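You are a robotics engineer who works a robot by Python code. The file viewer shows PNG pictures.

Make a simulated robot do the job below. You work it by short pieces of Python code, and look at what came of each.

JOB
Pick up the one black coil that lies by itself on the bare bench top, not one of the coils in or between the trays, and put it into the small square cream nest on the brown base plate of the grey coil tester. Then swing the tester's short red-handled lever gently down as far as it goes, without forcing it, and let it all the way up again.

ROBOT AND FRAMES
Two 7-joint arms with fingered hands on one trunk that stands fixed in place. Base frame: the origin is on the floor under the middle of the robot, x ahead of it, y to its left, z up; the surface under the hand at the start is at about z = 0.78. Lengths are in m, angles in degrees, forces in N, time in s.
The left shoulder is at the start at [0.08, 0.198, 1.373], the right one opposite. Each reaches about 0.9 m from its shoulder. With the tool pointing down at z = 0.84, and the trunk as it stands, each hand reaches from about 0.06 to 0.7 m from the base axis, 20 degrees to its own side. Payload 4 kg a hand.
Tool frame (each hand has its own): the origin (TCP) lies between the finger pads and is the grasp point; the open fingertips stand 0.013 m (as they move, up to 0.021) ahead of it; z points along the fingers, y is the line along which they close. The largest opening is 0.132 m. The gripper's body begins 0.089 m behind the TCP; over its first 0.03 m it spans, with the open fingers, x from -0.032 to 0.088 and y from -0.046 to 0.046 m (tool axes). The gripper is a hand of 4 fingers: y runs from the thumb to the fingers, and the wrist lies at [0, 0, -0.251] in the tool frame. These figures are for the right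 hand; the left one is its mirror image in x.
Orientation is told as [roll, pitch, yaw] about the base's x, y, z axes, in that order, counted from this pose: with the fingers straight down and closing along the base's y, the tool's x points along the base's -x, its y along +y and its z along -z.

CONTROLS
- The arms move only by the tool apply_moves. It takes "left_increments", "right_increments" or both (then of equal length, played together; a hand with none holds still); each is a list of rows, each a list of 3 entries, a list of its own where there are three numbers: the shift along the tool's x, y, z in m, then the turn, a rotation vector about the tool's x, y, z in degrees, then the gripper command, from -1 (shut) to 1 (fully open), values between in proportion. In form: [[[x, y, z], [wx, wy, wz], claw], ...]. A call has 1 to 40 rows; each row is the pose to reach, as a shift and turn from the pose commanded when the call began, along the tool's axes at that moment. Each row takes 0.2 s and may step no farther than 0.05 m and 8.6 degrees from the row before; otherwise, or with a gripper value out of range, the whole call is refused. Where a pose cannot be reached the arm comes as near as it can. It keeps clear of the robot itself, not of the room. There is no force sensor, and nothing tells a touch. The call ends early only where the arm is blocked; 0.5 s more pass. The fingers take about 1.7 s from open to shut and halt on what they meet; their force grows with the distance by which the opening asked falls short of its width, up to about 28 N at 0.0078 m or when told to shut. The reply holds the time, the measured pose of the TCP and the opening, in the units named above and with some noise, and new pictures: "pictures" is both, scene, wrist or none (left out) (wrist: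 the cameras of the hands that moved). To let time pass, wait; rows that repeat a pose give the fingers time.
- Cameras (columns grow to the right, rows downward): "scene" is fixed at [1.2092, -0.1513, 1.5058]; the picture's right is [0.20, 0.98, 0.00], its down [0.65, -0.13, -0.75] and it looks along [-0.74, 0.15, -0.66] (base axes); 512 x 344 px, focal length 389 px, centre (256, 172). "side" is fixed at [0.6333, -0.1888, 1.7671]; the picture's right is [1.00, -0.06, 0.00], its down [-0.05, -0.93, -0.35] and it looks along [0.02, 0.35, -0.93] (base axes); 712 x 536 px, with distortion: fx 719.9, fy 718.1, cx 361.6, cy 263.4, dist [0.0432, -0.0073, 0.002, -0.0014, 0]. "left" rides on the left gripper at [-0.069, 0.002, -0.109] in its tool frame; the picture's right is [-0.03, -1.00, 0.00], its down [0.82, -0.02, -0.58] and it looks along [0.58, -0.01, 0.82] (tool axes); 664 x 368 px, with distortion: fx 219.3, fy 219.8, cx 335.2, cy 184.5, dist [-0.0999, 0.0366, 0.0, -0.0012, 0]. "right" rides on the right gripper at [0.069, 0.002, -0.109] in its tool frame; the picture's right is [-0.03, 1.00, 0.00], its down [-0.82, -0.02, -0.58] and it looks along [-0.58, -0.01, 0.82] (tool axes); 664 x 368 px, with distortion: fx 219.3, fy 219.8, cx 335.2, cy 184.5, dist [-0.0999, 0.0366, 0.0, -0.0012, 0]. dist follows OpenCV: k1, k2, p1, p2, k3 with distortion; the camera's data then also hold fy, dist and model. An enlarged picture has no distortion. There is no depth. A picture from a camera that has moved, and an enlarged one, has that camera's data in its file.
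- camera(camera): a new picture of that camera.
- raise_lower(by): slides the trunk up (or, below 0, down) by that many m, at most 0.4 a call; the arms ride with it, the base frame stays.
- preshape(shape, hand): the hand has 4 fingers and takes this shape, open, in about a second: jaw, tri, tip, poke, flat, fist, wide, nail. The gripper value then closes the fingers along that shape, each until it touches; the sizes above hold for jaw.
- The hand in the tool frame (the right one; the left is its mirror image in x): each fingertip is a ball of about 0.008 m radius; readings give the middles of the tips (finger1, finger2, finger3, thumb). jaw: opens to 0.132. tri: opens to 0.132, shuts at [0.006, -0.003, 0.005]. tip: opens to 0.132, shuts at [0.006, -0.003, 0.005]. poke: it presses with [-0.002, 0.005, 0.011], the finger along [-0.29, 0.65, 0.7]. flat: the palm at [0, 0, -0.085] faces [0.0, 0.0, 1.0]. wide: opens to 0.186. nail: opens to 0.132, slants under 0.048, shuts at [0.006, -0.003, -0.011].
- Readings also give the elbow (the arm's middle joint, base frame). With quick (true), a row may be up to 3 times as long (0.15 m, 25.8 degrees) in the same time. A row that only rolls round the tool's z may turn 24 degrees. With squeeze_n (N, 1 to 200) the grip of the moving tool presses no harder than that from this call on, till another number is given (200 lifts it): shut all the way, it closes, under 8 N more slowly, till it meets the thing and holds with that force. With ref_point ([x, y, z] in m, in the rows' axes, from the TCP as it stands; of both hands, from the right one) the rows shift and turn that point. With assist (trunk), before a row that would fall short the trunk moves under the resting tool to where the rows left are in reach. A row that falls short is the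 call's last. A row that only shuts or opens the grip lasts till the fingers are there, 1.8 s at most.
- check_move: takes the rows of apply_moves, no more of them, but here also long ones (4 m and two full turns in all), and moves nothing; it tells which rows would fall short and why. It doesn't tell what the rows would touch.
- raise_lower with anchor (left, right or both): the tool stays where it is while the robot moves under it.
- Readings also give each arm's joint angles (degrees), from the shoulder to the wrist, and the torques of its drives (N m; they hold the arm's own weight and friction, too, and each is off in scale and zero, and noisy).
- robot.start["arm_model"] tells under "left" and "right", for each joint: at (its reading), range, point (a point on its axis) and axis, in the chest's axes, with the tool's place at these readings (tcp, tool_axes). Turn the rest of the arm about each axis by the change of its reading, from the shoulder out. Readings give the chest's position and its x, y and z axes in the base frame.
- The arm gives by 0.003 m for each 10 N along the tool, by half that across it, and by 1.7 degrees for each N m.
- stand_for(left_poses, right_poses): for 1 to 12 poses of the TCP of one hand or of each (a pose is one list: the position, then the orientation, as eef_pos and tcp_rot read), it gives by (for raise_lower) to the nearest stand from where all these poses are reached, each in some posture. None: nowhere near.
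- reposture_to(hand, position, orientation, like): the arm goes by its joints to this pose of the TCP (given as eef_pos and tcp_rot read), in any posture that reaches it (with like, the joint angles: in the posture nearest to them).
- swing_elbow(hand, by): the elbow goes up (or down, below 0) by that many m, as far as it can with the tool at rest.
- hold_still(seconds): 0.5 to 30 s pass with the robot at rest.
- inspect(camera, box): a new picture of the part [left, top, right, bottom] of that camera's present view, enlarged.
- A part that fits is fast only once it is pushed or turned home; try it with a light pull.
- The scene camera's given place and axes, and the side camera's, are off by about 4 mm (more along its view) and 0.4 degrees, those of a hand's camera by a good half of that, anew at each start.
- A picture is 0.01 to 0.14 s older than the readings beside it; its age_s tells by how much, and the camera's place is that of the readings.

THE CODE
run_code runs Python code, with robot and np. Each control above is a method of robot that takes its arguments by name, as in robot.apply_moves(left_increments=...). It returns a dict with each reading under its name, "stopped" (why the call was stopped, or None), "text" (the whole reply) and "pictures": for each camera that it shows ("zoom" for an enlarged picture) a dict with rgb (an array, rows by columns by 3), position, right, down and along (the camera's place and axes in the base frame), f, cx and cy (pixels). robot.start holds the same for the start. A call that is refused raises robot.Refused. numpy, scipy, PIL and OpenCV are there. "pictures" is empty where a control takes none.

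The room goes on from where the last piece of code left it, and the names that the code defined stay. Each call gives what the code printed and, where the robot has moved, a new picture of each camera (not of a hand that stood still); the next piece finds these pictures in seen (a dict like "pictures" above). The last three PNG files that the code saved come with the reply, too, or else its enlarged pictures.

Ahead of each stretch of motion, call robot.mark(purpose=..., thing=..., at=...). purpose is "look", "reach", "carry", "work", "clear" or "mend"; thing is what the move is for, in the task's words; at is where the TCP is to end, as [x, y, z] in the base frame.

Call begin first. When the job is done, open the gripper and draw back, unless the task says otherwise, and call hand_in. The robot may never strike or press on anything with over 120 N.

Request:
begin()

```text
The code runs in /workdir/runs/start0.
t: 0.0
left_eef_pos: [0.5903, 0.2363, 1.1914]
left_tcp_rot: [0.0, 0.0, 0.1]
left_finger_gap: 0.1319
left_shape: jaw
left_fingertips: [[-0.0186, 0.075, 0.0051], [0.018, 0.0738, 0.0045], [0.0178, -0.0736, 0.0046], [-0.0175, -0.0739, 0.0053]]
left_joint angles: [4.3, 30.6, 85.3, 1.9, 107.1, 162.5, -167.2]
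left_joint torques: [0.11, 21.57, 7.5, 6.52, 0.18, -0.25, -0.71]
left_elbow: [0.3015, 0.214, 1.3337]
right_eef_pos: [0.5778, -0.2663, 1.1577]
right_tcp_rot: [0.1, 0.1, 0.0]
right_finger_gap: 0.1319
right_shape: jaw
right_fingertips: [[0.0177, 0.0745, 0.0049], [-0.0178, 0.0738, 0.0048], [-0.018, -0.0732, 0.004], [0.0181, -0.0738, 0.0051]]
right_joint angles: [7.9, 21.5, 85.2, 11.6, 105.7, 164.0, 7.8]
right_joint torques: [-0.48, 14.3, 11.52, 5.93, -0.04, -0.13, -0.15]
right_elbow: [0.2909, -0.2257, 1.2985]
trunk travel left (down, up): [-0.782, 0.058]
chest position: [0.0036, 0.0004, 1.372]
chest axes: [[1.0, 0.0, -0.0032], [0.0, 1.0, 0.0001], [0.0032, -0.0001, 1.0]]
at 0 s; pictures: scene, right, left, side
```

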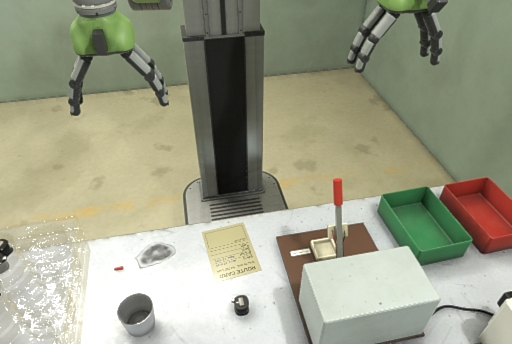

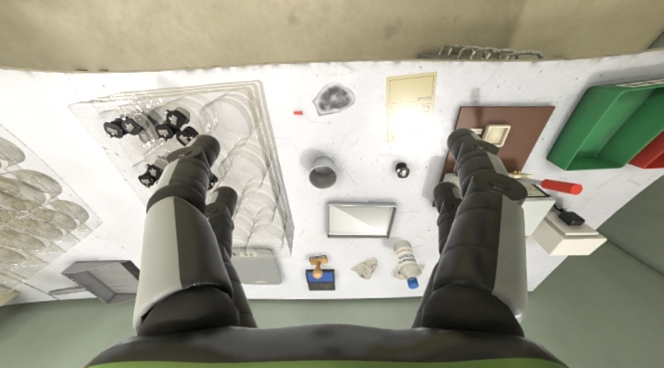

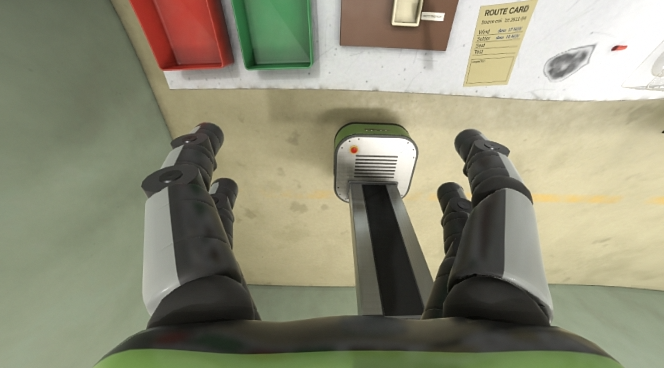

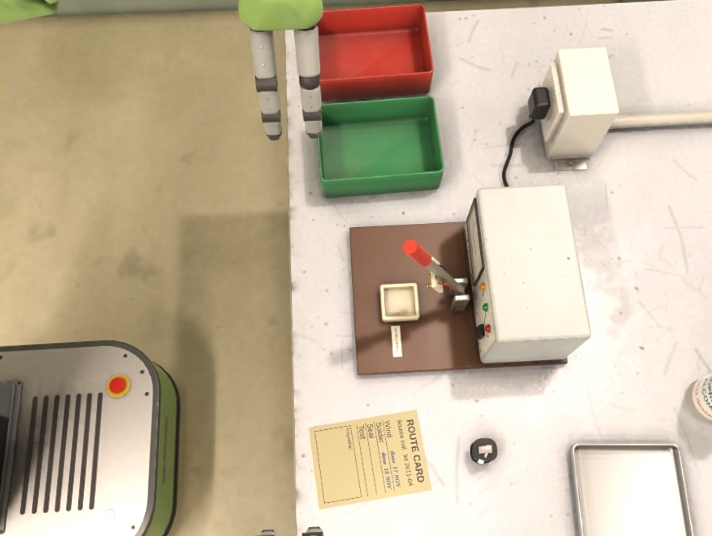

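```python
import numpy as np
from PIL import Image
print(robot.start.keys())
for k,v in robot.start['pictures'].items():
    print(k,{a:b for a,b in v.items() if a!='rgb'})
z={}
def zoom(name,cam,box):
    r=robot.inspect(camera=cam,box=box)
    p=r['pictures']['zoom']; z[name]=p
    Image.fromarray(p['rgb']).save(name+'.png')
    print(name,p['rgb'].shape,{a:b for a,b in p.items() if a!='rgb'})
zoom('s_coil','side',[444,420,524,480])
zoom('s_nest','side',[365,225,505,345])
zoom('c_nest','scene',[285,170,385,270])
print(robot.start['arm_model'])
```

```text
dict_keys(['stopped', 'text', 't', 'left_eef_pos', 'left_tcp_rot', 'left_finger_gap', 'left_shape', 'left_fingertips', 'left_joint angles', 'left_joint torques', 'left_elbow', 'right_eef_pos', 'right_tcp_rot', 'right_finger_gap', 'right_shape', 'right_fingertips', 'right_joint angles', 'right_joint torques', 'right_elbow', 'trunk travel left (down, up)', 'chest position', 'chest axes', 'pictures', 'arm_model'])
scene {'position': array([ 1.2092, -0.1513,  1.5058]), 'right': array([0.1992, 0.98  , 0.    ]), 'down': array([ 0.645 , -0.1311, -0.7528]), 'along': array([-0.7377,  0.15  , -0.6582]), 'f': 388.8, 'cx': 256.0, 'cy': 172.0, 'age_s': 0.136}
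right {'position': array([ 0.5083, -0.2643,  1.2667]), 'right': array([2.570e-02, 9.997e-01, 6.000e-04]), 'down': array([ 0.8166, -0.0213,  0.5767]), 'along': array([ 0.5765, -0.0144, -0.8169]), 'f': 219.3, 'cx': 335.2, 'cy': 184.5, 'fy': 219.8, 'dist': array([-0.0999,  0.0366,  0.    , -0.0012,  0.    ]), 'model': 'radial', 'age_s': 0.14}
left {'position': array([0.66  , 0.2383, 1.3006]), 'right': array([ 2.430e-02, -9.997e-01, -8.000e-04]), 'down': array([-0.8156, -0.0202,  0.5782]), 'along': array([-0.5781, -0.0135, -0.8159]), 'f': 219.3, 'cx': 335.2, 'cy': 184.5, 'fy': 219.8, 'dist': array([-0.0999,  0.0366,  0.    , -0.0012,  0.    ]), 'model': 'radial', 'age_s': 0.127}
side {'position': array([ 0.6333, -0.1888,  1.7671]), 'right': array([ 0.9985, -0.0552,  0.    ]), 'down': array([-0.0516, -0.9335, -0.3549]), 'along': array([ 0.0196,  0.3543, -0.9349]), 'f': 719.9, 'cx': 361.6, 'cy': 263.4, 'fy': 718.1, 'dist': array([ 0.0432, -0.0073,  0.002 , -0.0014,  0.    ]), 'model': 'radial', 'age_s': 0.126}
s_coil (539, 712, 3) {'position': array([ 0.6333, -0.1888,  1.7671]), 'right': array([ 0.9985, -0.0552,  0.    ]), 'down': array([-0.0516, -0.9335, -0.3549]), 'along': array([ 0.0196,  0.3543, -0.9349]), 'f': 6429.3, 'cx': -733.1, 'cy': -1391.5, 'age_s': 0.126}
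s_nest (539, 712, 3) {'position': array([ 0.6333, -0.1888,  1.7671]), 'right': array([ 0.9985, -0.0552,  0.    ]), 'down': array([-0.0516, -0.9335, -0.3549]), 'along': array([ 0.0196,  0.3543, -0.9349]), 'f': 3227.3, 'cx': 27.1, 'cy': 172.6, 'age_s': 0.126}
c_nest (344, 512, 3) {'position': array([ 1.2092, -0.1513,  1.5058]), 'right': array([0.1992, 0.98  , 0.    ]), 'down': array([ 0.645 , -0.1311, -0.7528]), 'along': array([-0.7377,  0.15  , -0.6582]), 'f': 1337.5, 'cx': -15.8, 'cy': 6.9, 'age_s': 0.136}
{'left': {'at': [4.35, 30.63, 85.3, 1.94, 107.11, 162.53, -167.24], 'range': [[-107.0, 107.0], [-66.0, 124.0], [-26.0, 95.0], [2.0, 147.0], [-164.0, 164.0], [-164.0, 164.0], [-172.0, 172.0]], 'point': [[0.0753, 0.1977, 0.1004], [0.0756, 0.1977, 0.0004], [0.1614, 0.2041, -0.1439], [0.296, 0.2144, -0.0376], [0.3988, 0.2222, -0.0235], [0.5814, 0.2361, 0.0741], [0.5818, 0.2361, 0.0041]], 'axis': [[-0.0032, 0.0001, 1.0], [0.0758, -0.9971, 0.0003], [0.0758, -0.9971, 0.0003], [0.0758, -0.9971, 0.0003], [-0.88, -0.0671, -0.4703], [-0.8475, 0.1912, 0.4951], [-0.0059, 0.0004, 1.0]], 'slides': [False, False, False, False, False, False, False], 'tcp': [0.5829, 0.236, -0.1772], 'tool_axes': [[-1.0, -0.0002, -0.0059], [-0.0002, 1.0, -0.0004], [0.0059, -0.0004, -1.0]]}, 'right': {'at': [7.9, 21.45, 85.19, 11.57, 105.67, 164.05, 7.76], 'range': [[-107.0, 107.0], [-66.0, 124.0], [-26.0, 95.0], [2.0, 147.0], [-164.0, 164.0], [-164.0, 164.0], [-172.0, 172.0]], 'point': [[0.0753, -0.1974, 0.1005], [0.0756, -0.1974, 0.0004], [0.137, -0.2059, -0.1557], [0.2859, -0.2265, -0.0726], [0.3879, -0.2407, -0.0579], [0.5687, -0.2658, 0.0408], [0.5691, -0.2658, -0.0292]], 'axis': [[0.0032, -0.0001, -1.0], [-0.1374, -0.9905, -0.0003], [-0.1374, -0.9905, -0.0003], [-0.1374, -0.9905, -0.0003], [0.8713,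 -0.121, 0.4755], [0.8607, 0.1169, -0.4955], [0.0054, -0.0001, -1.0]], 'slides': [False, False, False, False, False, False, False], 'tcp': [0.5701, -0.2658, -0.2106], 'tool_axes': [[-1.0, 0.0001, -0.0054], [0.0001, 1.0, -0.0001], [0.0054, -0.0001, -1.0]]}}
at 0 s; pictures: s_coil.png, s_nest.png, c_nest.png
```

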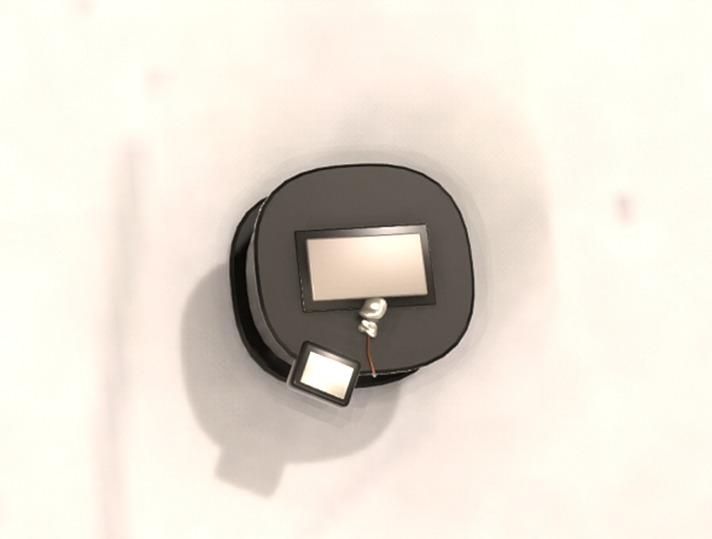

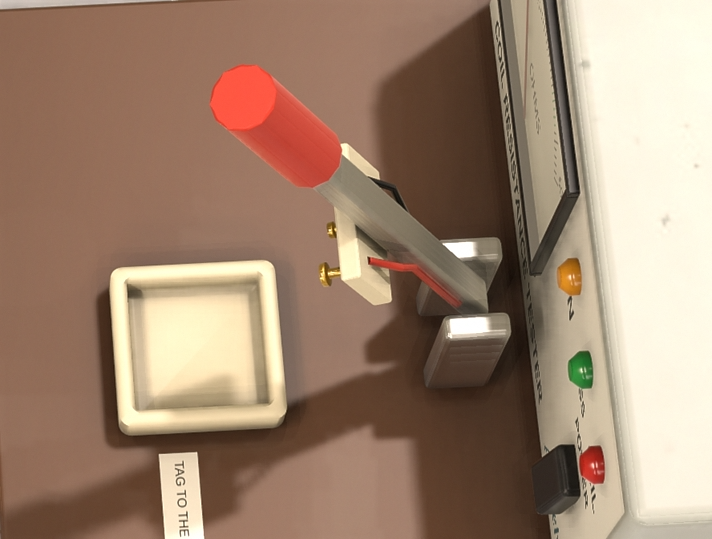

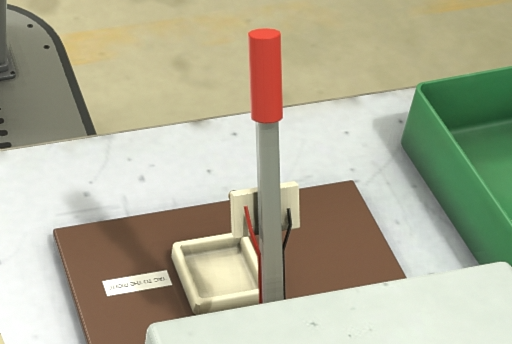

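```python
zoom('s_lab','side',[367,310,427,365])
zoom('c_coil','scene',[215,285,265,325])
zoom('r_coil','right',[372,150,432,190])
```

```text
s_lab (539, 712, 3) {'position': array([ 0.6333, -0.1888,  1.7671]), 'right': array([ 0.9985, -0.0552,  0.    ]), 'down': array([-0.0516, -0.9335, -0.3549]), 'along': array([ 0.0196,  0.3543, -0.9349]), 'f': 7043.8, 'cx': 9.5, 'cy': -456.4, 'age_s': 0.126}
c_coil (344, 512, 3) {'position': array([ 1.2092, -0.1513,  1.5058]), 'right': array([0.1992, 0.98  , 0.    ]), 'down': array([ 0.645 , -0.1311, -0.7528]), 'along': array([-0.7377,  0.15  , -0.6582]), 'f': 3343.9, 'cx': 393.6, 'cy': -971.8, 'age_s': 0.136}
r_coil (370, 664, 3) {'position': array([ 0.5083, -0.2643,  1.2667]), 'right': array([2.570e-02, 9.997e-01, 6.000e-04]), 'down': array([ 0.8166, -0.0213,  0.5767]), 'along': array([ 0.5765, -0.0144, -0.8169]), 'f': 1990.6, 'cx': -285.4, 'cy': 319.6, 'age_s': 0.14}
at 0 s; pictures: s_lab.png, c_coil.png, r_coil.png
```

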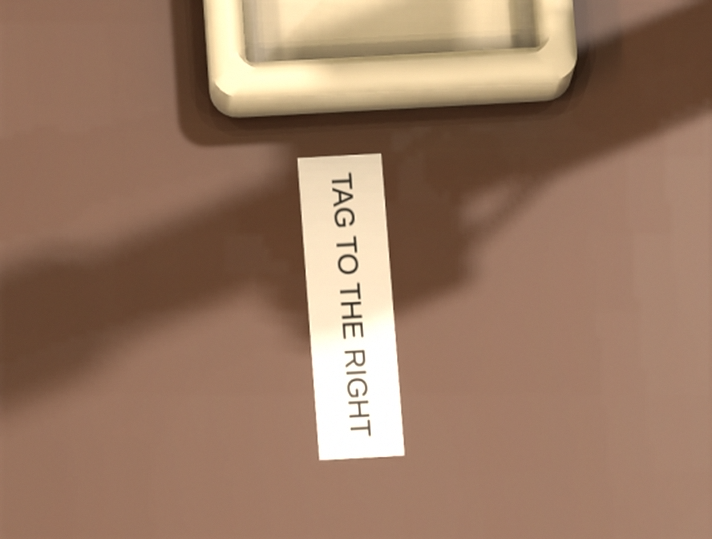

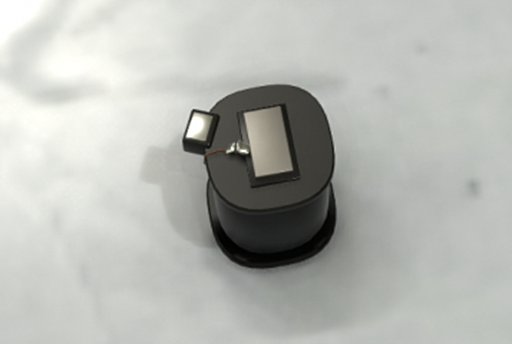

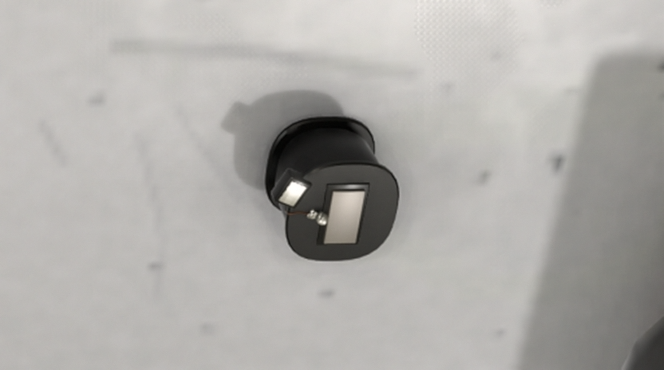

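```python
zoom('s_card','side',[300,400,440,515])
zoom('r_test','right',[440,95,600,235])
zoom('l_nest','left',[370,0,460,55])
```

```text
s_card (539, 712, 3) {'position': array([ 0.6333, -0.1888,  1.7671]), 'right': array([ 0.9985, -0.0552,  0.    ]), 'down': array([-0.0516, -0.9335, -0.3549]), 'along': array([ 0.0196,  0.3543, -0.9349]), 'f': 3404.0, 'cx': 316.1, 'cy': -645.5, 'age_s': 0.126}
r_test (370, 664, 3) {'position': array([ 0.5083, -0.2643,  1.2667]), 'right': array([2.570e-02, 9.997e-01, 6.000e-04]), 'down': array([ 0.8166, -0.0213,  0.5767]), 'along': array([ 0.5765, -0.0144, -0.8169]), 'f': 543.0, 'cx': -153.3, 'cy': 236.5, 'age_s': 0.14}
l_nest (370, 664, 3) {'position': array([0.66  , 0.2383, 1.3006]), 'right': array([ 2.430e-02, -9.997e-01, -8.000e-04]), 'down': array([-0.8156, -0.0202,  0.5782]), 'along': array([-0.5781, -0.0135, -0.8159]), 'f': 1273.6, 'cx': -163.1, 'cy': 1147.7, 'age_s': 0.127}
at 0 s; pictures: s_card.png, r_test.png, l_nest.png
```

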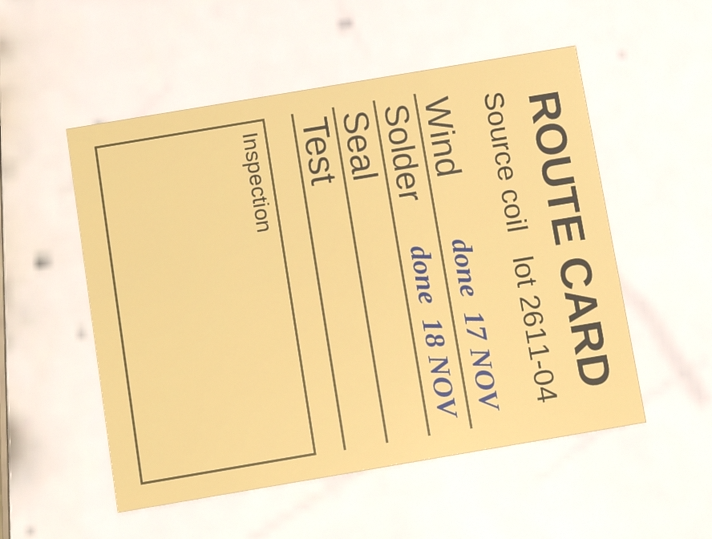

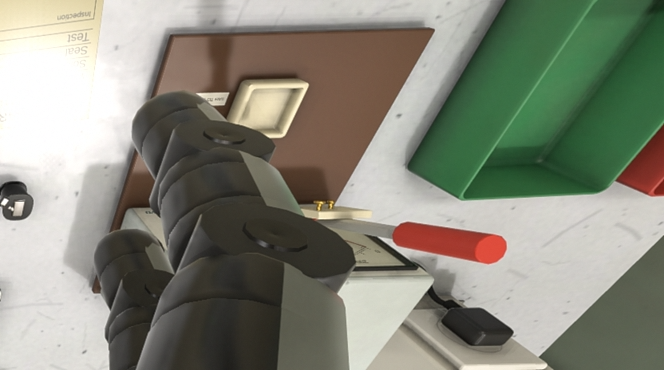

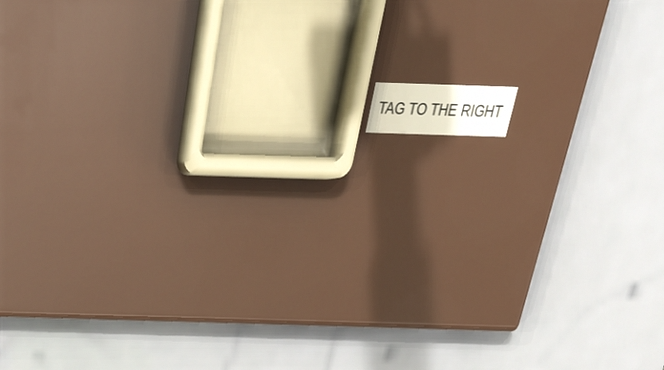

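```python
import cv2
def ray(p,u,v):
    if 'dist' in p and p.get('dist') is not None:
        K=np.array([[p['f'],0,p['cx']],[0,p.get('fy',p['f']),p['cy']],[0,0,1]])
        x,y=cv2.undistortPointsIter(np.array([[[u,v]]],float),K,np.array(p['dist']),None,None,(3,100,1e-9))[0,0] if hasattr(cv2,'undistortPointsIter') else cv2.undistortPoints(np.array([[[u,v]]],float),K,np.array(p['dist']))[0,0]
    else:
        x=(u-p['cx'])/p['f']; y=(v-p['cy'])/p['f']
    d=np.array(p['along'])+x*np.array(p['right'])+y*np.array(p['down'])
    return np.array(p['position']),d/np.linalg.norm(d)
def tri(*obs):
    A=np.zeros((3,3));b=np.zeros(3);rs=[]
    for p,u,v in obs:
        p=z[p] if isinstance(p,str) else p
        o,d=ray(p,u,v);M=np.eye(3)-np.outer(d,d);A+=M;b+=M@o;rs.append((o,M))
    X=np.linalg.solve(A,b)
    return X.round(4),[round(float(np.linalg.norm(M@(X-o))),4) for o,M in rs]
def onz(p,u,v,h):
    p=z[p] if isinstance(p,str) else p
    o,d=ray(p,u,v);return (o+d*(h-o[2])/d[2]).round(4)
def proj(p,X):
    p=z[p] if isinstance(p,str) else p
    d=np.array(X)-p['position'];x=d@p['right']/(d@p['along']);y=d@p['down']/(d@p['along'])
    if p.get('dist') is not None:
        k1,k2,p1,p2,k3=p['dist'];r=x*x+y*y;s=1+k1*r+k2*r*r+k3*r**3
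        x,y=x*s+2*p1*x*y+p2*(r+2*x*x),y*s+p1*(r+2*y*y)+2*p2*x*y
    return np.array([p['cx']+p['f']*x,p['cy']+p.get('fy',p['f'])*y]).round(1)
print('core',tri(('s_coil',367,266),('c_coil',268,141),('r_coil',344,216)))
print('core',tri(('s_coil',367,266),('c_coil',268,141)))
print('tag',tri(('s_coil',328,376),('c_coil',200,127),('r_coil',293,192)))
print('lever top',tri(('s_nest',243,97),('c_nest',265,34),('r_test',490,249)))
print('lever red bottom',tri(('s_nest',313,160),('c_nest',268,117),('r_test',402,235)))
print('label',tri(('s_lab',351,307),('c_nest',137,283),('l_nest',442,109)))
print('plate corner near right',tri((robot.start['pictures']['side'],358,374),('c_nest',54,230),('l_nest',517,327),('r_test',170,35)))
print('plate corner near left',tri((robot.start['pictures']['side'],351,228),('c_nest',355,181),('r_test',433,29)))
print('nest near-right',tri(('s_nest',127,419),('c_nest',178,244),('l_nest',342,165),('r_test',244,84)))
print('nest near-left',tri(('s_nest',118,275),('l_nest',190,163),('r_test',304,84)))
print('nest far-right',tri(('s_nest',277,411),('c_nest',195,301)))
print('nest far-left',tri(('s_nest',266,269),('r_test',280,133)))
print('pins',tri(('s_nest',324,275),('r_test',318,203)),tri(('s_nest',331,230),('r_test',330,203)))
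```

```text
core (array([ 0.8009, -0.0963,  0.8067]), [0.0053, 0.0015, 0.004])
core (array([ 0.7995, -0.0944,  0.8045]), [0.0033, 0.0033])
tag (array([ 0.7936, -0.1111,  0.8056]), [0.0051, 0.0014, 0.0038])
lever top (array([0.7064, 0.1112, 1.0104]), [0.0043, 0.0024, 0.0025])
lever red bottom (array([0.7279, 0.1104, 0.9655]), [0.0041, 0.0014, 0.0034])
label (array([0.6981, 0.0563, 0.7958]), [0.0053, 0.0035, 0.0028])
plate corner near right (array([0.6421, 0.0126, 0.7904]), [0.0072, 0.0011, 0.0034, 0.0042])
plate corner near left (array([0.6419, 0.2348, 0.7879]), [0.0042, 0.0022, 0.003])
nest near-right (array([0.6822, 0.0859, 0.803 ]), [0.0073, 0.0013, 0.0034, 0.0061])
nest near-left (array([0.682 , 0.1332, 0.8062]), [0.0062, 0.0027, 0.004])
nest far-right (array([0.7264, 0.0888, 0.8022]), [0.0044, 0.0044])
nest far-left (array([0.731 , 0.1407, 0.7933]), [0.0038, 0.0038])
pins (array([0.7362, 0.0986, 0.908 ]), [0.0042, 0.0042]) (array([0.7402, 0.114 , 0.9022]), [0.0043, 0.0043])
at 0 s; pictures: none, as the robot has not moved
```

```python
zoom('c_card','scene',[185,215,285,285])
zoom('r_card','right',[365,62,465,152])
zoom('l_card','left',[440,0,560,95])
```

```text
c_card (344, 512, 3) {'position': array([ 1.2092, -0.1513,  1.5058]), 'right': array([0.1992, 0.98  , 0.    ]), 'down': array([ 0.645 , -0.1311, -0.7528]), 'along': array([-0.7377,  0.15  , -0.6582]), 'f': 1910.8, 'cx': 359.2, 'cy': -211.3, 'age_s': 0.136}
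r_card (370, 664, 3) {'position': array([ 0.5083, -0.2643,  1.2667]), 'right': array([2.570e-02, 9.997e-01, 6.000e-04]), 'down': array([ 0.8166, -0.0213,  0.5767]), 'along': array([ 0.5765, -0.0144, -0.8169]), 'f': 838.5, 'cx': 11.6, 'cy': 494.7, 'age_s': 0.14}
l_card (370, 664, 3) {'position': array([0.66  , 0.2383, 1.3006]), 'right': array([ 2.430e-02, -9.997e-01, -8.000e-04]), 'down': array([-0.8156, -0.0202,  0.5782]), 'along': array([-0.5781, -0.0135, -0.8159]), 'f': 772.2, 'cx': -286.6, 'cy': 696.8, 'age_s': 0.127}
at 0 s; pictures: c_card.png, r_card.png, l_card.png
```

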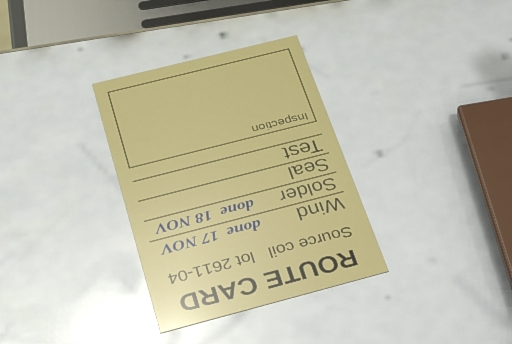

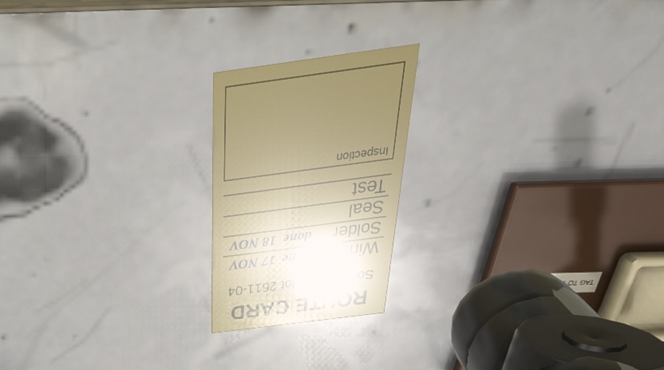

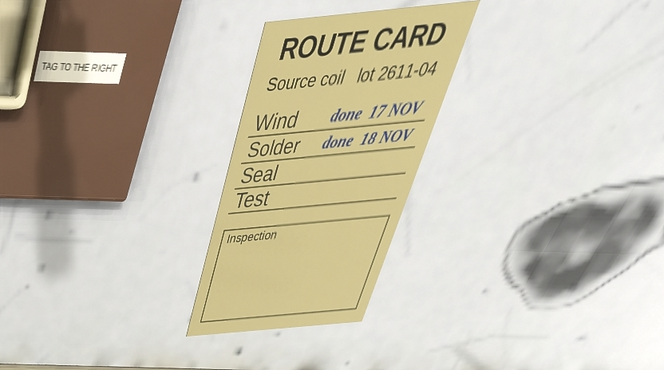

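```python
zoom('s_lf','side',[240,70,340,150])
zoom('c_lf','scene',[335,15,455,85])
zoom('c_rf','scene',[60,55,180,125])
from scipy.spatial.transform import Rotation as Rot
R0=np.diag([-1.,1,-1])
def Rof(rpy): return Rot.from_euler('xyz',rpy,degrees=True).as_matrix()@R0
def rpyof(R): return Rot.from_matrix(R@R0.T).as_euler('xyz',degrees=True)
S=robot.start
for h,names in (('left',['s_lf','c_lf']),('right',['c_rf'])):
    T=np.array(S[h+'_eef_pos'])+np.array(S[h+'_fingertips'])@Rof(S[h+'_tcp_rot']).T
    for n in names: print(n,[proj(n,t) for t in T])
```

```text
s_lf (539, 712, 3) {'position': array([ 0.6333, -0.1888,  1.7671]), 'right': array([ 0.9985, -0.0552,  0.    ]), 'down': array([-0.0516, -0.9335, -0.3549]), 'along': array([ 0.0196,  0.3543, -0.9349]), 'f': 4845.8, 'cx': 836.3, 'cy': 1303.0, 'age_s': 0.126}
c_lf (344, 512, 3) {'position': array([ 1.2092, -0.1513,  1.5058]), 'right': array([0.1992, 0.98  , 0.    ]), 'down': array([ 0.645 , -0.1311, -0.7528]), 'along': array([-0.7377,  0.15  , -0.6582]), 'f': 1659.0, 'cx': -337.1, 'cy': 692.5, 'age_s': 0.136}
c_rf (344, 512, 3) {'position': array([ 1.2092, -0.1513,  1.5058]), 'right': array([0.1992, 0.98  , 0.    ]), 'down': array([ 0.645 , -0.1311, -0.7528]), 'along': array([-0.7377,  0.15  , -0.6582]), 'f': 1659.0, 'cx': 836.3, 'cy': 521.9, 'age_s': 0.136}
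s_lf [array([ 485.5, -444.1]), array([ 238.5, -429. ]), array([254.2, 436.8]), array([511.5, 428.7])]
c_lf [array([429.2, 216.3]), array([383.3, 180.2]), array([ 75.9, 209.4]), array([107. , 246.9])]
c_rf [array([438.7, 174.2]), array([438.8, 216.9]), array([ 61. , 254.4]), array([ 73. , 210.6])]
at 0 s; pictures: s_lf.png, c_lf.png, c_rf.png
```

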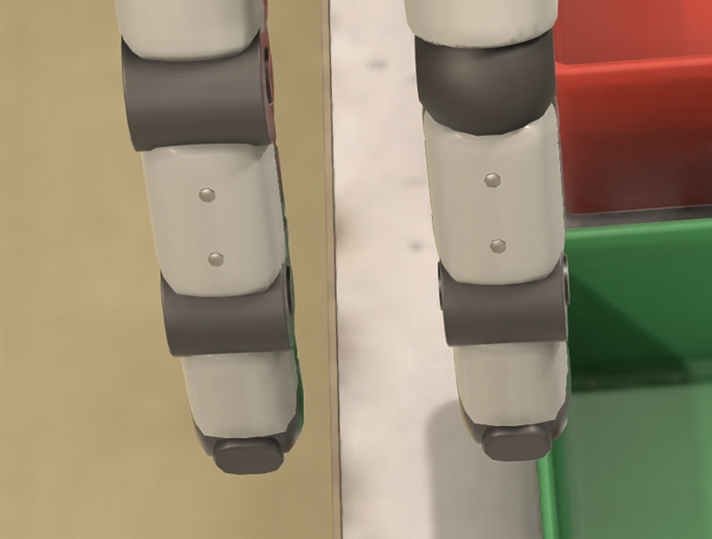

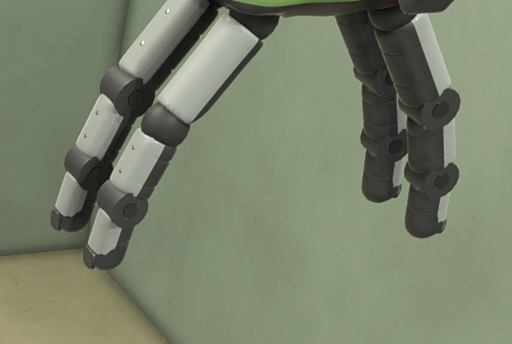

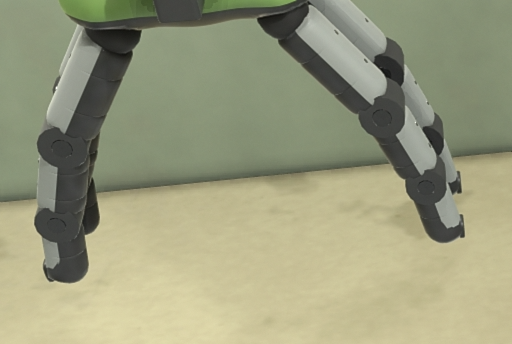

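```python
from scipy.optimize import least_squares
camof={}
for n in z: camof[n]={'s':'side','c':'scene','r':'right','l':'left'}[n[0]]
OBS={
'A':[('s_card',67,129),('c_card',296,36),('r_card',419,44),('l_card',187,335)],
'B':[('s_card',117,512),('c_card',93,84),('r_card',213,72),('l_card',362,321)],
'C':[('s_card',646,422),('c_card',161,332),('r_card',212,333)],
'D':[('s_card',576,46),('c_card',389,271),('r_card',384,313),('l_card',266,22)],
'l1':[('s_lab',298,158),('c_nest',166,271),('l_nest',366,132),('r_card',602,272)],
'l2':[('s_lab',319,460),('c_nest',102,281),('l_nest',507,136),('r_card',551,273)],
'l3':[('s_lab',404,456),('c_nest',107,296),('l_nest',518,87)],
'l4':[('s_lab',381,154),('c_nest',172,285),('l_nest',375,83)],
'core':[('s_coil',367,266),('c_coil',268,141),('r_coil',344,216)],
'tag':[('s_coil',328,376),('c_coil',200,127),('r_coil',293,192)],
'ltop':[('s_nest',243,97),('c_nest',265,34),('r_test',490,249)],
'pin_r':[('s_nest',324,275),('r_test',318,203)],
'pin_l':[('s_nest',331,230),('r_test',330,203)],
}
TL=np.array(S['left_eef_pos'])+np.array([[-.018,.074,.005],[.018,.074,.005],[.018,-.074,.005],[-.018,-.074,.005]])@Rof(S['left_tcp_rot']).T
TR=np.array(S['right_eef_pos'])+np.array([[.018,.074,.005],[-.018,.074,.005],[-.018,-.074,.005],[.018,-.074,.005]])@Rof(S['right_tcp_rot']).T
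KN=[(TL[2],'s_lf',248,428),(TL[3],'s_lf',513,418),(TL[0],'c_lf',425,219),(TL[1],'c_lf',381,183),(TL[2],'c_lf',73,212),(TL[3],'c_lf',105,250),(TR[1],'c_rf',440,222),(TR[2],'c_rf',68,262)]
cams=['side','scene','right','left']
corr={c:np.zeros(6) for c in cams}
def fix(p,c6):
    q=dict(p);M=np.array([p['right'],p['down'],p['along']]).T
    M2=M@Rot.from_rotvec(c6[3:]).as_matrix()
    q['position']=np.array(p['position'])+M@c6[:3];q['right'],q['down'],q['along']=M2.T
    return q
def rres(p,X,u,v):
    o,d=ray(p,u,v);w=X-o;w=w-d*(w@d)
    return np.array([w@p['right'],w@p['down']])
def bundle():
    names=list(OBS)
    x0=np.r_[np.zeros(24),np.concatenate([tri(*OBS[n])[0] for n in names])]
    def f(x):
        r=[];C={c:x[6*i:6*i+6] for i,c in enumerate(cams)}
        F={n:fix(z[n],C[camof[n]]) for n in camof}
        for c in cams:
            k=1 if c in('side','scene') else .55
            r+=list(C[c]/(k*np.array([.003,.003,.005,.005,.005,.005])))
        P={n:x[24+3*i:27+3*i] for i,n in enumerate(names)}
        for n in names:
            for im,u,v in OBS[n]: r+=list(rres(F[im],P[n],u,v)/.0006)
        for X,im,u,v in KN: r+=list(rres(F[im],X,u,v)/.0012)
        for g in ('ABCD',['l1','l2','l3','l4']):
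            zz=np.array([P[n][2] for n in g]);r+=list((zz-zz.mean())/.0002)
        return np.array(r)
    s=least_squares(f,x0,x_scale=.001)
    for i,c in enumerate(cams): corr[c]=s.x[6*i:6*i+6];print(c,(corr[c][:3]*1000).round(1),np.degrees(corr[c][3:]).round(2))
    P={n:s.x[24+3*i:27+3*i] for i,n in enumerate(names)}
    for n in names: print(n,P[n].round(4),[round(1000*np.linalg.norm(rres(fix(z[im],corr[camof[im]]),P[n],u,v)),1) for im,u,v in OBS[n]])
    print([round(1000*np.linalg.norm(rres(fix(z[im],corr[camof[im]]),X,u,v)),1) for X,im,u,v in KN],s.cost)
    return P
P=bundle()
def F(n): return fix(z[n],corr[camof[n]])
def T(*obs): return tri(*[(F(n),u,v) for n,u,v in obs])
print('lever red bottom',T(('s_nest',313,160),('c_nest',268,117),('r_test',402,235)))
print('nest near-right',T(('s_nest',127,419),('c_nest',178,244),('l_nest',342,165),('r_test',244,84)))
print('nest near-left',T(('s_nest',118,275),('l_nest',190,163),('r_test',304,84)))
print('nest far-right',T(('s_nest',277,411),('c_nest',195,301)))
print('nest far-left',T(('s_nest',266,269),('r_test',280,133)))
```

```text
side [-0.9  0.2 -3.6] [-0.33  0.2   0.03]
scene [ 0.8  2.2 -3. ] [ 0.27 -0.07  0.03]
right [ 2.4 -1.6  2. ] [-0.04 -0.05 -0.14]
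left [-1.3  0.1  0.2] [-0.05 -0.1  -0.03]
A [ 0.5722 -0.0547  0.7803] [np.float64(0.8), np.float64(0.2), np.float64(0.9), np.float64(0.4)]
B [ 0.5828 -0.1587  0.7803] [np.float64(0.5), np.float64(0.5), np.float64(0.8), np.float64(0.2)]
C [ 0.7299 -0.143   0.7803] [np.float64(0.2), np.float64(0.6), np.float64(0.4)]
D [ 0.719  -0.0389  0.7804] [np.float64(0.3), np.float64(0.7), np.float64(0.7), np.float64(0.3)]
l1 [0.6919 0.0763 0.794 ] [np.float64(0.7), np.float64(0.7), np.float64(0.6), np.float64(1.8)]
l2 [0.6915 0.0347 0.7945] [np.float64(1.9), np.float64(2.4), np.float64(1.5), np.float64(7.2)]
l3 [0.7041 0.0328 0.7941] [np.float64(0.2), np.float64(0.5), np.float64(0.5)]
l4 [0.7041 0.0769 0.7941] [np.float64(0.1), np.float64(0.5), np.float64(0.5)]
core [ 0.8009 -0.0986  0.8075] [np.float64(0.4), np.float64(0.6), np.float64(0.6)]
tag [ 0.7936 -0.1134  0.8065] [np.float64(0.5), np.float64(0.6), np.float64(0.4)]
ltop [0.7061 0.1095 1.0102] [np.float64(0.8), np.float64(0.6), np.float64(1.1)]
pin_r [0.7356 0.0944 0.9091] [np.float64(0.8), np.float64(0.9)]
pin_l [0.7395 0.1097 0.9032] [np.float64(0.8), np.float64(1.0)]
[np.float64(1.8), np.float64(2.4), np.float64(1.0), np.float64(1.3), np.float64(1.3), np.float64(0.6), np.float64(0.6), np.float64(1.3)] 123.73102420430344
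lever red bottom (array([0.7277, 0.1084, 0.9653]), [0.0006, 0.0019, 0.0019])
nest near-right (array([0.6819, 0.0849, 0.8015]), [0.0018, 0.0039, 0.0014, 0.0049])
nest near-left (array([0.6826, 0.1326, 0.8012]), [0.0016, 0.0008, 0.001])
nest far-right (array([0.7286, 0.0841, 0.8069]), [0.001, 0.001])
nest far-left (array([0.7305, 0.1352, 0.7958]), [0.0004, 0.0004])
at 0 s; pictures: none, as the robot has not moved
```

```python
OBS['l2']=OBS['l2'][:3]
P=bundle()
hc=P['core'][2]
print('core corners',[onz(F('s_coil'),u,v,hc) for u,v in [(307,238),(420,234),(427,293),(313,301)]])
print('core frame',[onz(F('s_coil'),u,v,hc-.001) for u,v in [(295,231),(427,224),(435,303),(303,311)]])
print('core corners tri',T(('s_coil',307,238),('c_coil',282,106)),T(('s_coil',420,234),('c_coil',292,171)),T(('s_coil',427,293),('c_coil',255,177)),T(('s_coil',313,301),('c_coil',244,112)))
print('tag corners',[onz(F('s_coil'),u,v,hc-.001) for u,v in [(305,342),(361,359),(347,407),(288,385)]])
print('wire end',T(('s_coil',375,376),('c_coil',204,156),('r_coil',283,211)))
zoom('s_n2','side',[372,277,428,327]);camof['s_n2']='side'
zoom('s_hinge','side',[420,255,490,320]);camof['s_hinge']='side'
zoom('c_n2','scene',[305,215,365,270]);camof['c_n2']='scene'
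```

```text
side [-0.2 -1.4 -3.1] [-0.45  0.13 -0.  ]
scene [ 0.4  0.6 -3.2] [ 0.13 -0.05  0.08]
right [ 0.9 -1.  -0.6] [ 0.04  0.05 -0.08]
left [-1.9  0.5  0.4] [-0.07 -0.11 -0.05]
A [ 0.5716 -0.0545  0.7791] [np.float64(0.4), np.float64(0.5), np.float64(0.2), np.float64(0.3)]
B [ 0.5821 -0.1588  0.7791] [np.float64(0.2), np.float64(0.5), np.float64(0.4), np.float64(0.2)]
C [ 0.7296 -0.1431  0.7792] [np.float64(0.3), np.float64(0.3), np.float64(0.2)]
D [ 0.7187 -0.0387  0.7792] [np.float64(0.2), np.float64(0.3), np.float64(0.4), np.float64(0.3)]
l1 [0.6915 0.077  0.7914] [np.float64(0.3), np.float64(0.5), np.float64(0.1), np.float64(0.4)]
l2 [0.6914 0.0328 0.7915] [np.float64(0.3), np.float64(0.1), np.float64(0.2)]
l3 [0.7035 0.0329 0.7914] [np.float64(0.1), np.float64(0.2), np.float64(0.1)]
l4 [0.7035 0.0771 0.7914] [np.float64(0.1), np.float64(0.1), np.float64(0.2)]
core [ 0.8008 -0.0986  0.807 ] [np.float64(0.2), np.float64(0.1), np.float64(0.1)]
tag [ 0.7935 -0.1134  0.806 ] [np.float64(0.4), np.float64(0.2), np.float64(0.2)]
ltop [0.706  0.1095 1.0106] [np.float64(0.4), np.float64(0.3), np.float64(0.2)]
pin_r [0.7345 0.0936 0.9115] [np.float64(0.4), np.float64(0.5)]
pin_l [0.7384 0.1088 0.9058] [np.float64(0.4), np.float64(0.5)]
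[np.float64(1.8), np.float64(2.3), np.float64(0.9), np.float64(0.9), np.float64(1.0), np.float64(0.3), np.float64(0.6), np.float64(1.2)] 13.470900315228976
core corners [array([ 0.7927, -0.0942,  0.807 ]), array([ 0.8093, -0.0946,  0.807 ]), array([ 0.8093, -0.103 ,  0.807 ]), array([ 0.7926, -0.1032,  0.807 ])]
core frame [array([ 0.7912, -0.093 ,  0.806 ]), array([ 0.8106, -0.0931,  0.806 ]), array([ 0.8105, -0.1044,  0.806 ]), array([ 0.7911, -0.1044,  0.806 ])]
core corners tri (array([ 0.7927, -0.094 ,  0.8072]), [0.0003, 0.0003]) (array([ 0.8093, -0.0945,  0.807 ]), [0.0001, 0.0001]) (array([ 0.8092, -0.103 ,  0.8073]), [0.0, 0.0]) (array([ 0.7925, -0.1029,  0.8074]), [0.0003, 0.0003])
tag corners [array([ 0.7909, -0.1088,  0.806 ]), array([ 0.7988, -0.1116,  0.806 ]), array([ 0.796 , -0.1182,  0.806 ]), array([ 0.7878, -0.1147,  0.806 ])]
wire end (array([ 0.8004, -0.114 ,  0.8046]), [0.0003, 0.0007, 0.0007])
s_n2 (539, 712, 3) {'position': array([ 0.6333, -0.1888,  1.7671]), 'right': array([ 0.9985, -0.0552,  0.    ]), 'down': array([-0.0516, -0.9335, -0.3549]), 'along': array([ 0.0196,  0.3543, -0.9349]), 'f': 7751.6, 'cx': -57.6, 'cy': -146.8, 'age_s': 0.126}
s_hinge (539, 712, 3) {'position': array([ 0.6333, -0.1888,  1.7671]), 'right': array([ 0.9985, -0.0552,  0.    ]), 'down': array([-0.0516, -0.9335, -0.3549]), 'along': array([ 0.0196,  0.3543, -0.9349]), 'f': 5956.1, 'cx': -416.4, 'cy': 69.7, 'age_s': 0.126}
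c_n2 (344, 512, 3) {'position': array([ 1.2092, -0.1513,  1.5058]), 'right': array([0.1992, 0.98  , 0.    ]), 'down': array([ 0.645 , -0.1311, -0.7528]), 'along': array([-0.7377,  0.15  , -0.6582]), 'f': 2431.9, 'cx': -238.1, 'cy': -268.9, 'age_s': 0.136}
at 0 s; pictures: s_n2.png, s_hinge.png, c_n2.png
```

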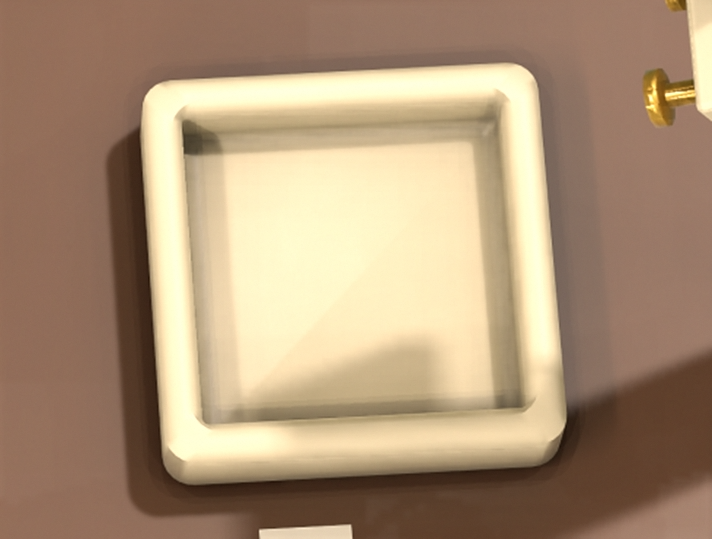

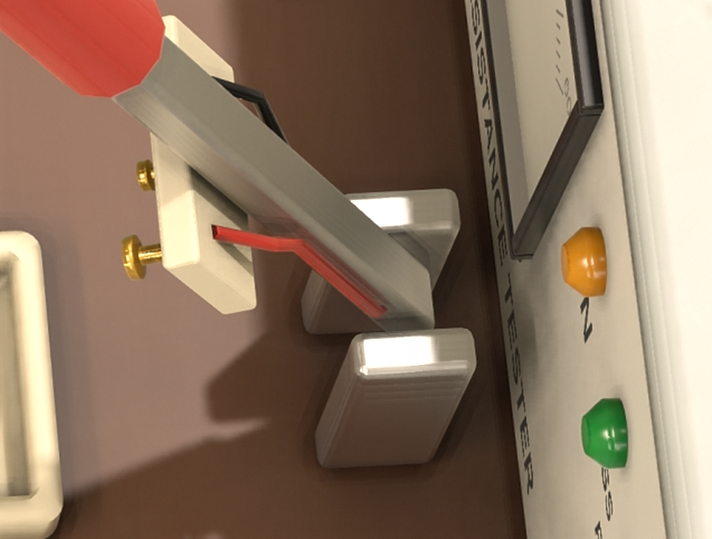

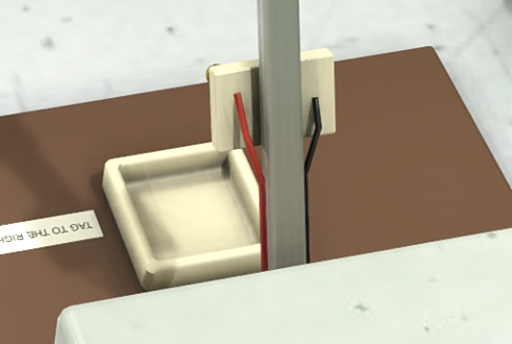

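```python
print('inner NR',T(('s_n2',200,425),('c_n2',120,166),('l_nest',331,157)))
print('inner FR',T(('s_n2',527,408),('c_n2',155,261)))
print('inner NL',T(('s_n2',180,110),('l_nest',201,154)))
for h in (.800,.803):
    print(h,[onz(F('s_n2'),u,v,h) for u,v in [(180,110),(502,94),(527,408),(200,425)]])
    print(' outer',[onz(F('s_n2'),u,v,h) for u,v in [(152,270),(340,72),(553,260)]])
print('outer bottom',onz(F('s_n2'),370,475,.7913))
print('post bottom',[onz(F('s_hinge'),u,v,.7913) for u,v in [(317,466),(432,462)]],[onz(F('s_hinge'),u,v,.7913) for u,v in [(303,333)]])
def ony(p,u,v,y):
    o,d=ray(p,u,v);return (o+d*(y-o[1])/d[1]).round(4)
yb=onz(F('s_hinge'),375,465,.7913)[1]
print('post top',[ony(F('s_hinge'),u,v,yb) for u,v in [(352,378),(476,371)]])
# flange outline
im=z['s_coil']['rgb'].astype(int)
out=[(370,164),(420,172),(455,198),(470,245),(473,290),(465,335),(440,362),(400,372),(300,358),(272,335),(258,290),(254,245),(265,203),(295,178),(330,168)]
for h in (.804,):
    pts=np.array([onz(F('s_coil'),u,v,h) for u,v in out])[:,:2]-P['core'][:2]
    print(np.c_[pts*1000,np.linalg.norm(pts,axis=1)*1000,np.degrees(np.arctan2(pts[:,1],pts[:,0]))].round(1))
print('bottom flange', [ (onz(F('s_coil'),u,v,.781)[:2]-P['core'][:2])*1000 for u,v in [(230,270),(238,325),(265,368),(390,385)]])
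zoom('c_coil2','scene',[225,291,257,319]);camof['c_coil2']='scene'
zoom('r_coil2','right',[388,158,418,182]);camof['r_coil2']='right'
```

```text
inner NR (array([0.684 , 0.0889, 0.8036]), [0.0006, 0.0009, 0.0011])
inner FR (array([0.7265, 0.0878, 0.8044]), [0.0002, 0.0002])
inner NL (array([0.6842, 0.1306, 0.8059]), [0.0, 0.0])
0.8 [array([0.6846, 0.1325, 0.8   ]), array([0.7272, 0.1324, 0.8   ]), array([0.7269, 0.0893, 0.8   ]), array([0.6843, 0.0893, 0.8   ])]
 outer [array([0.6794, 0.1107, 0.8   ]), array([0.706 , 0.1366, 0.8   ]), array([0.732 , 0.1092, 0.8   ])]
0.803 [array([0.6844, 0.1315, 0.803 ]), array([0.7269, 0.1314, 0.803 ]), array([0.7266, 0.0884, 0.803 ]), array([0.6841, 0.0885, 0.803 ])]
 outer [array([0.6793, 0.1098, 0.803 ]), array([0.7058, 0.1356, 0.803 ]), array([0.7317, 0.1082, 0.803 ])]
outer bottom [0.7065 0.0838 0.7913]
post bottom [array([0.7768, 0.0944, 0.7913]), array([0.7965, 0.094 , 0.7913])] [array([0.7767, 0.1183, 0.7913])]
post top [array([0.7764, 0.094 , 0.843 ]), array([0.7966, 0.094 , 0.8432])]
[[   2.8   14.7   14.9   79.3]
 [  10.1   13.2   16.6   52.6]
 [  14.8    9.2   17.4   31.8]
 [  16.1    2.3   16.2    8.1]
 [  15.8   -4.1   16.3  -14.6]
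 [  13.9  -10.3   17.3  -36.7]
 [   9.8  -13.9   17.   -54.9]
 [   3.8  -15.    15.5  -75.9]
 [ -10.5  -12.2   16.1 -130.7]
 [ -14.2   -8.8   16.7 -148.2]
 [ -15.6   -2.3   15.8 -171.5]
 [ -15.5    4.1   16.1  165.3]
 [ -13.2   10.    16.6  143. ]
 [  -8.4   13.3   15.7  122.4]
 [  -3.1   14.5   14.8  102.2]]
bottom flange [array([-15.82517527,   2.87645023]), array([-15.52517527,  -5.12354977]), array([-12.22517527, -11.52354977]), array([  6.17482473, -15.02354977])]
c_coil2 (344, 512, 3) {'position': array([ 1.2092, -0.1513,  1.5058]), 'right': array([0.1992, 0.98  , 0.    ]), 'down': array([ 0.645 , -0.1311, -0.7528]), 'along': array([-0.7377,  0.15  , -0.6582]), 'f': 4776.9, 'cx': 440.3, 'cy': -1462.0, 'age_s': 0.136}
r_coil2 (370, 664, 3) {'position': array([ 0.5083, -0.2643,  1.2667]), 'right': array([2.570e-02, 9.997e-01, 6.000e-04]), 'down': array([ 0.8166, -0.0213,  0.5767]), 'along': array([ 0.5765, -0.0144, -0.8169]), 'f': 3267.3, 'cx': -691.6, 'cy': 404.0, 'age_s': 0.14}
at 0 s; pictures: c_coil2.png, r_coil2.png
```

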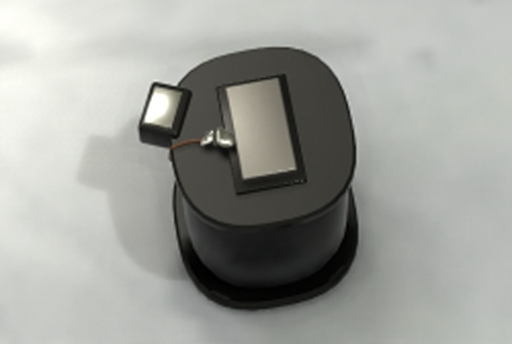

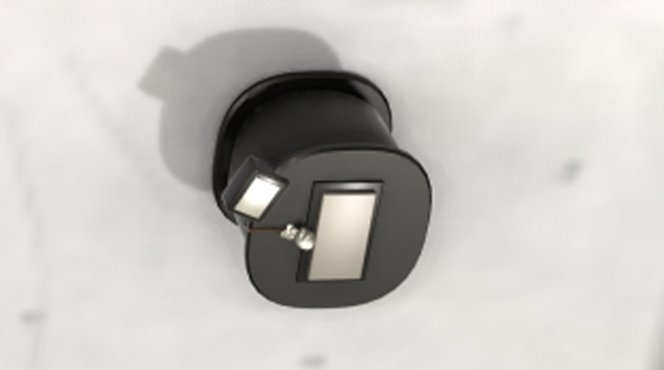

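```python
print('flange top',T(('s_coil',473,275),('c_coil2',275,220)),T(('s_coil',254,262),('c_coil2',262,49)))
print('nest floor far-left wall base', ony(F('s_n2'),345,130,.1305))
def Rt(tilt,yaw): return Rot.from_euler('z',yaw,degrees=True).as_matrix()@Rot.from_euler('y',-tilt,degrees=True).as_matrix()@R0
print(Rt(40,22).round(3),rpyof(Rt(40,22)))
coil=np.array([.8008,-.0986,.779]);nest=np.array([.7055,.1098,.7945])
piv=np.array([.7866,.1097,.837])
def hpos(a,r=.17): 
    a=np.radians(a);return piv+r*np.array([-np.sin(a),0,np.cos(a)])
for tilt in (35,40,45):
    rp=[list(np.r_[coil+[0,0,.025],rpyof(Rt(tilt,22))]),list(np.r_[nest+[0,0,.025],rpyof(Rt(tilt,22))])]
    r=robot.stand_for(right_poses=rp);print(tilt,r['text'])
for tl in (15,25):
    lp=[list(np.r_[hpos(a),rpyof(Rt(t,0))]) for a,t in ((25,tl),(60,tl),(90,tl))]
    r=robot.stand_for(left_poses=lp);print(tl,r['text'])
```

```text
flange top (array([ 0.8165, -0.0998,  0.8058]), [0.0009, 0.0009]) (array([ 0.785 , -0.0963,  0.8041]), [0.0007, 0.0007])
nest floor far-left wall base [0.7065 0.1305 0.794 ]
[[-0.71  -0.375  0.596]
 [-0.287  0.927  0.241]
 [-0.643  0.    -0.766]] [ 3.18055468e-15 -4.00000000e+01  2.20000000e+01]
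35 by: -0.3
40 by: -0.3
45 by: -0.4
15 by: -0.1
25 by: -0.1
at 0 s; pictures: scene, side
```

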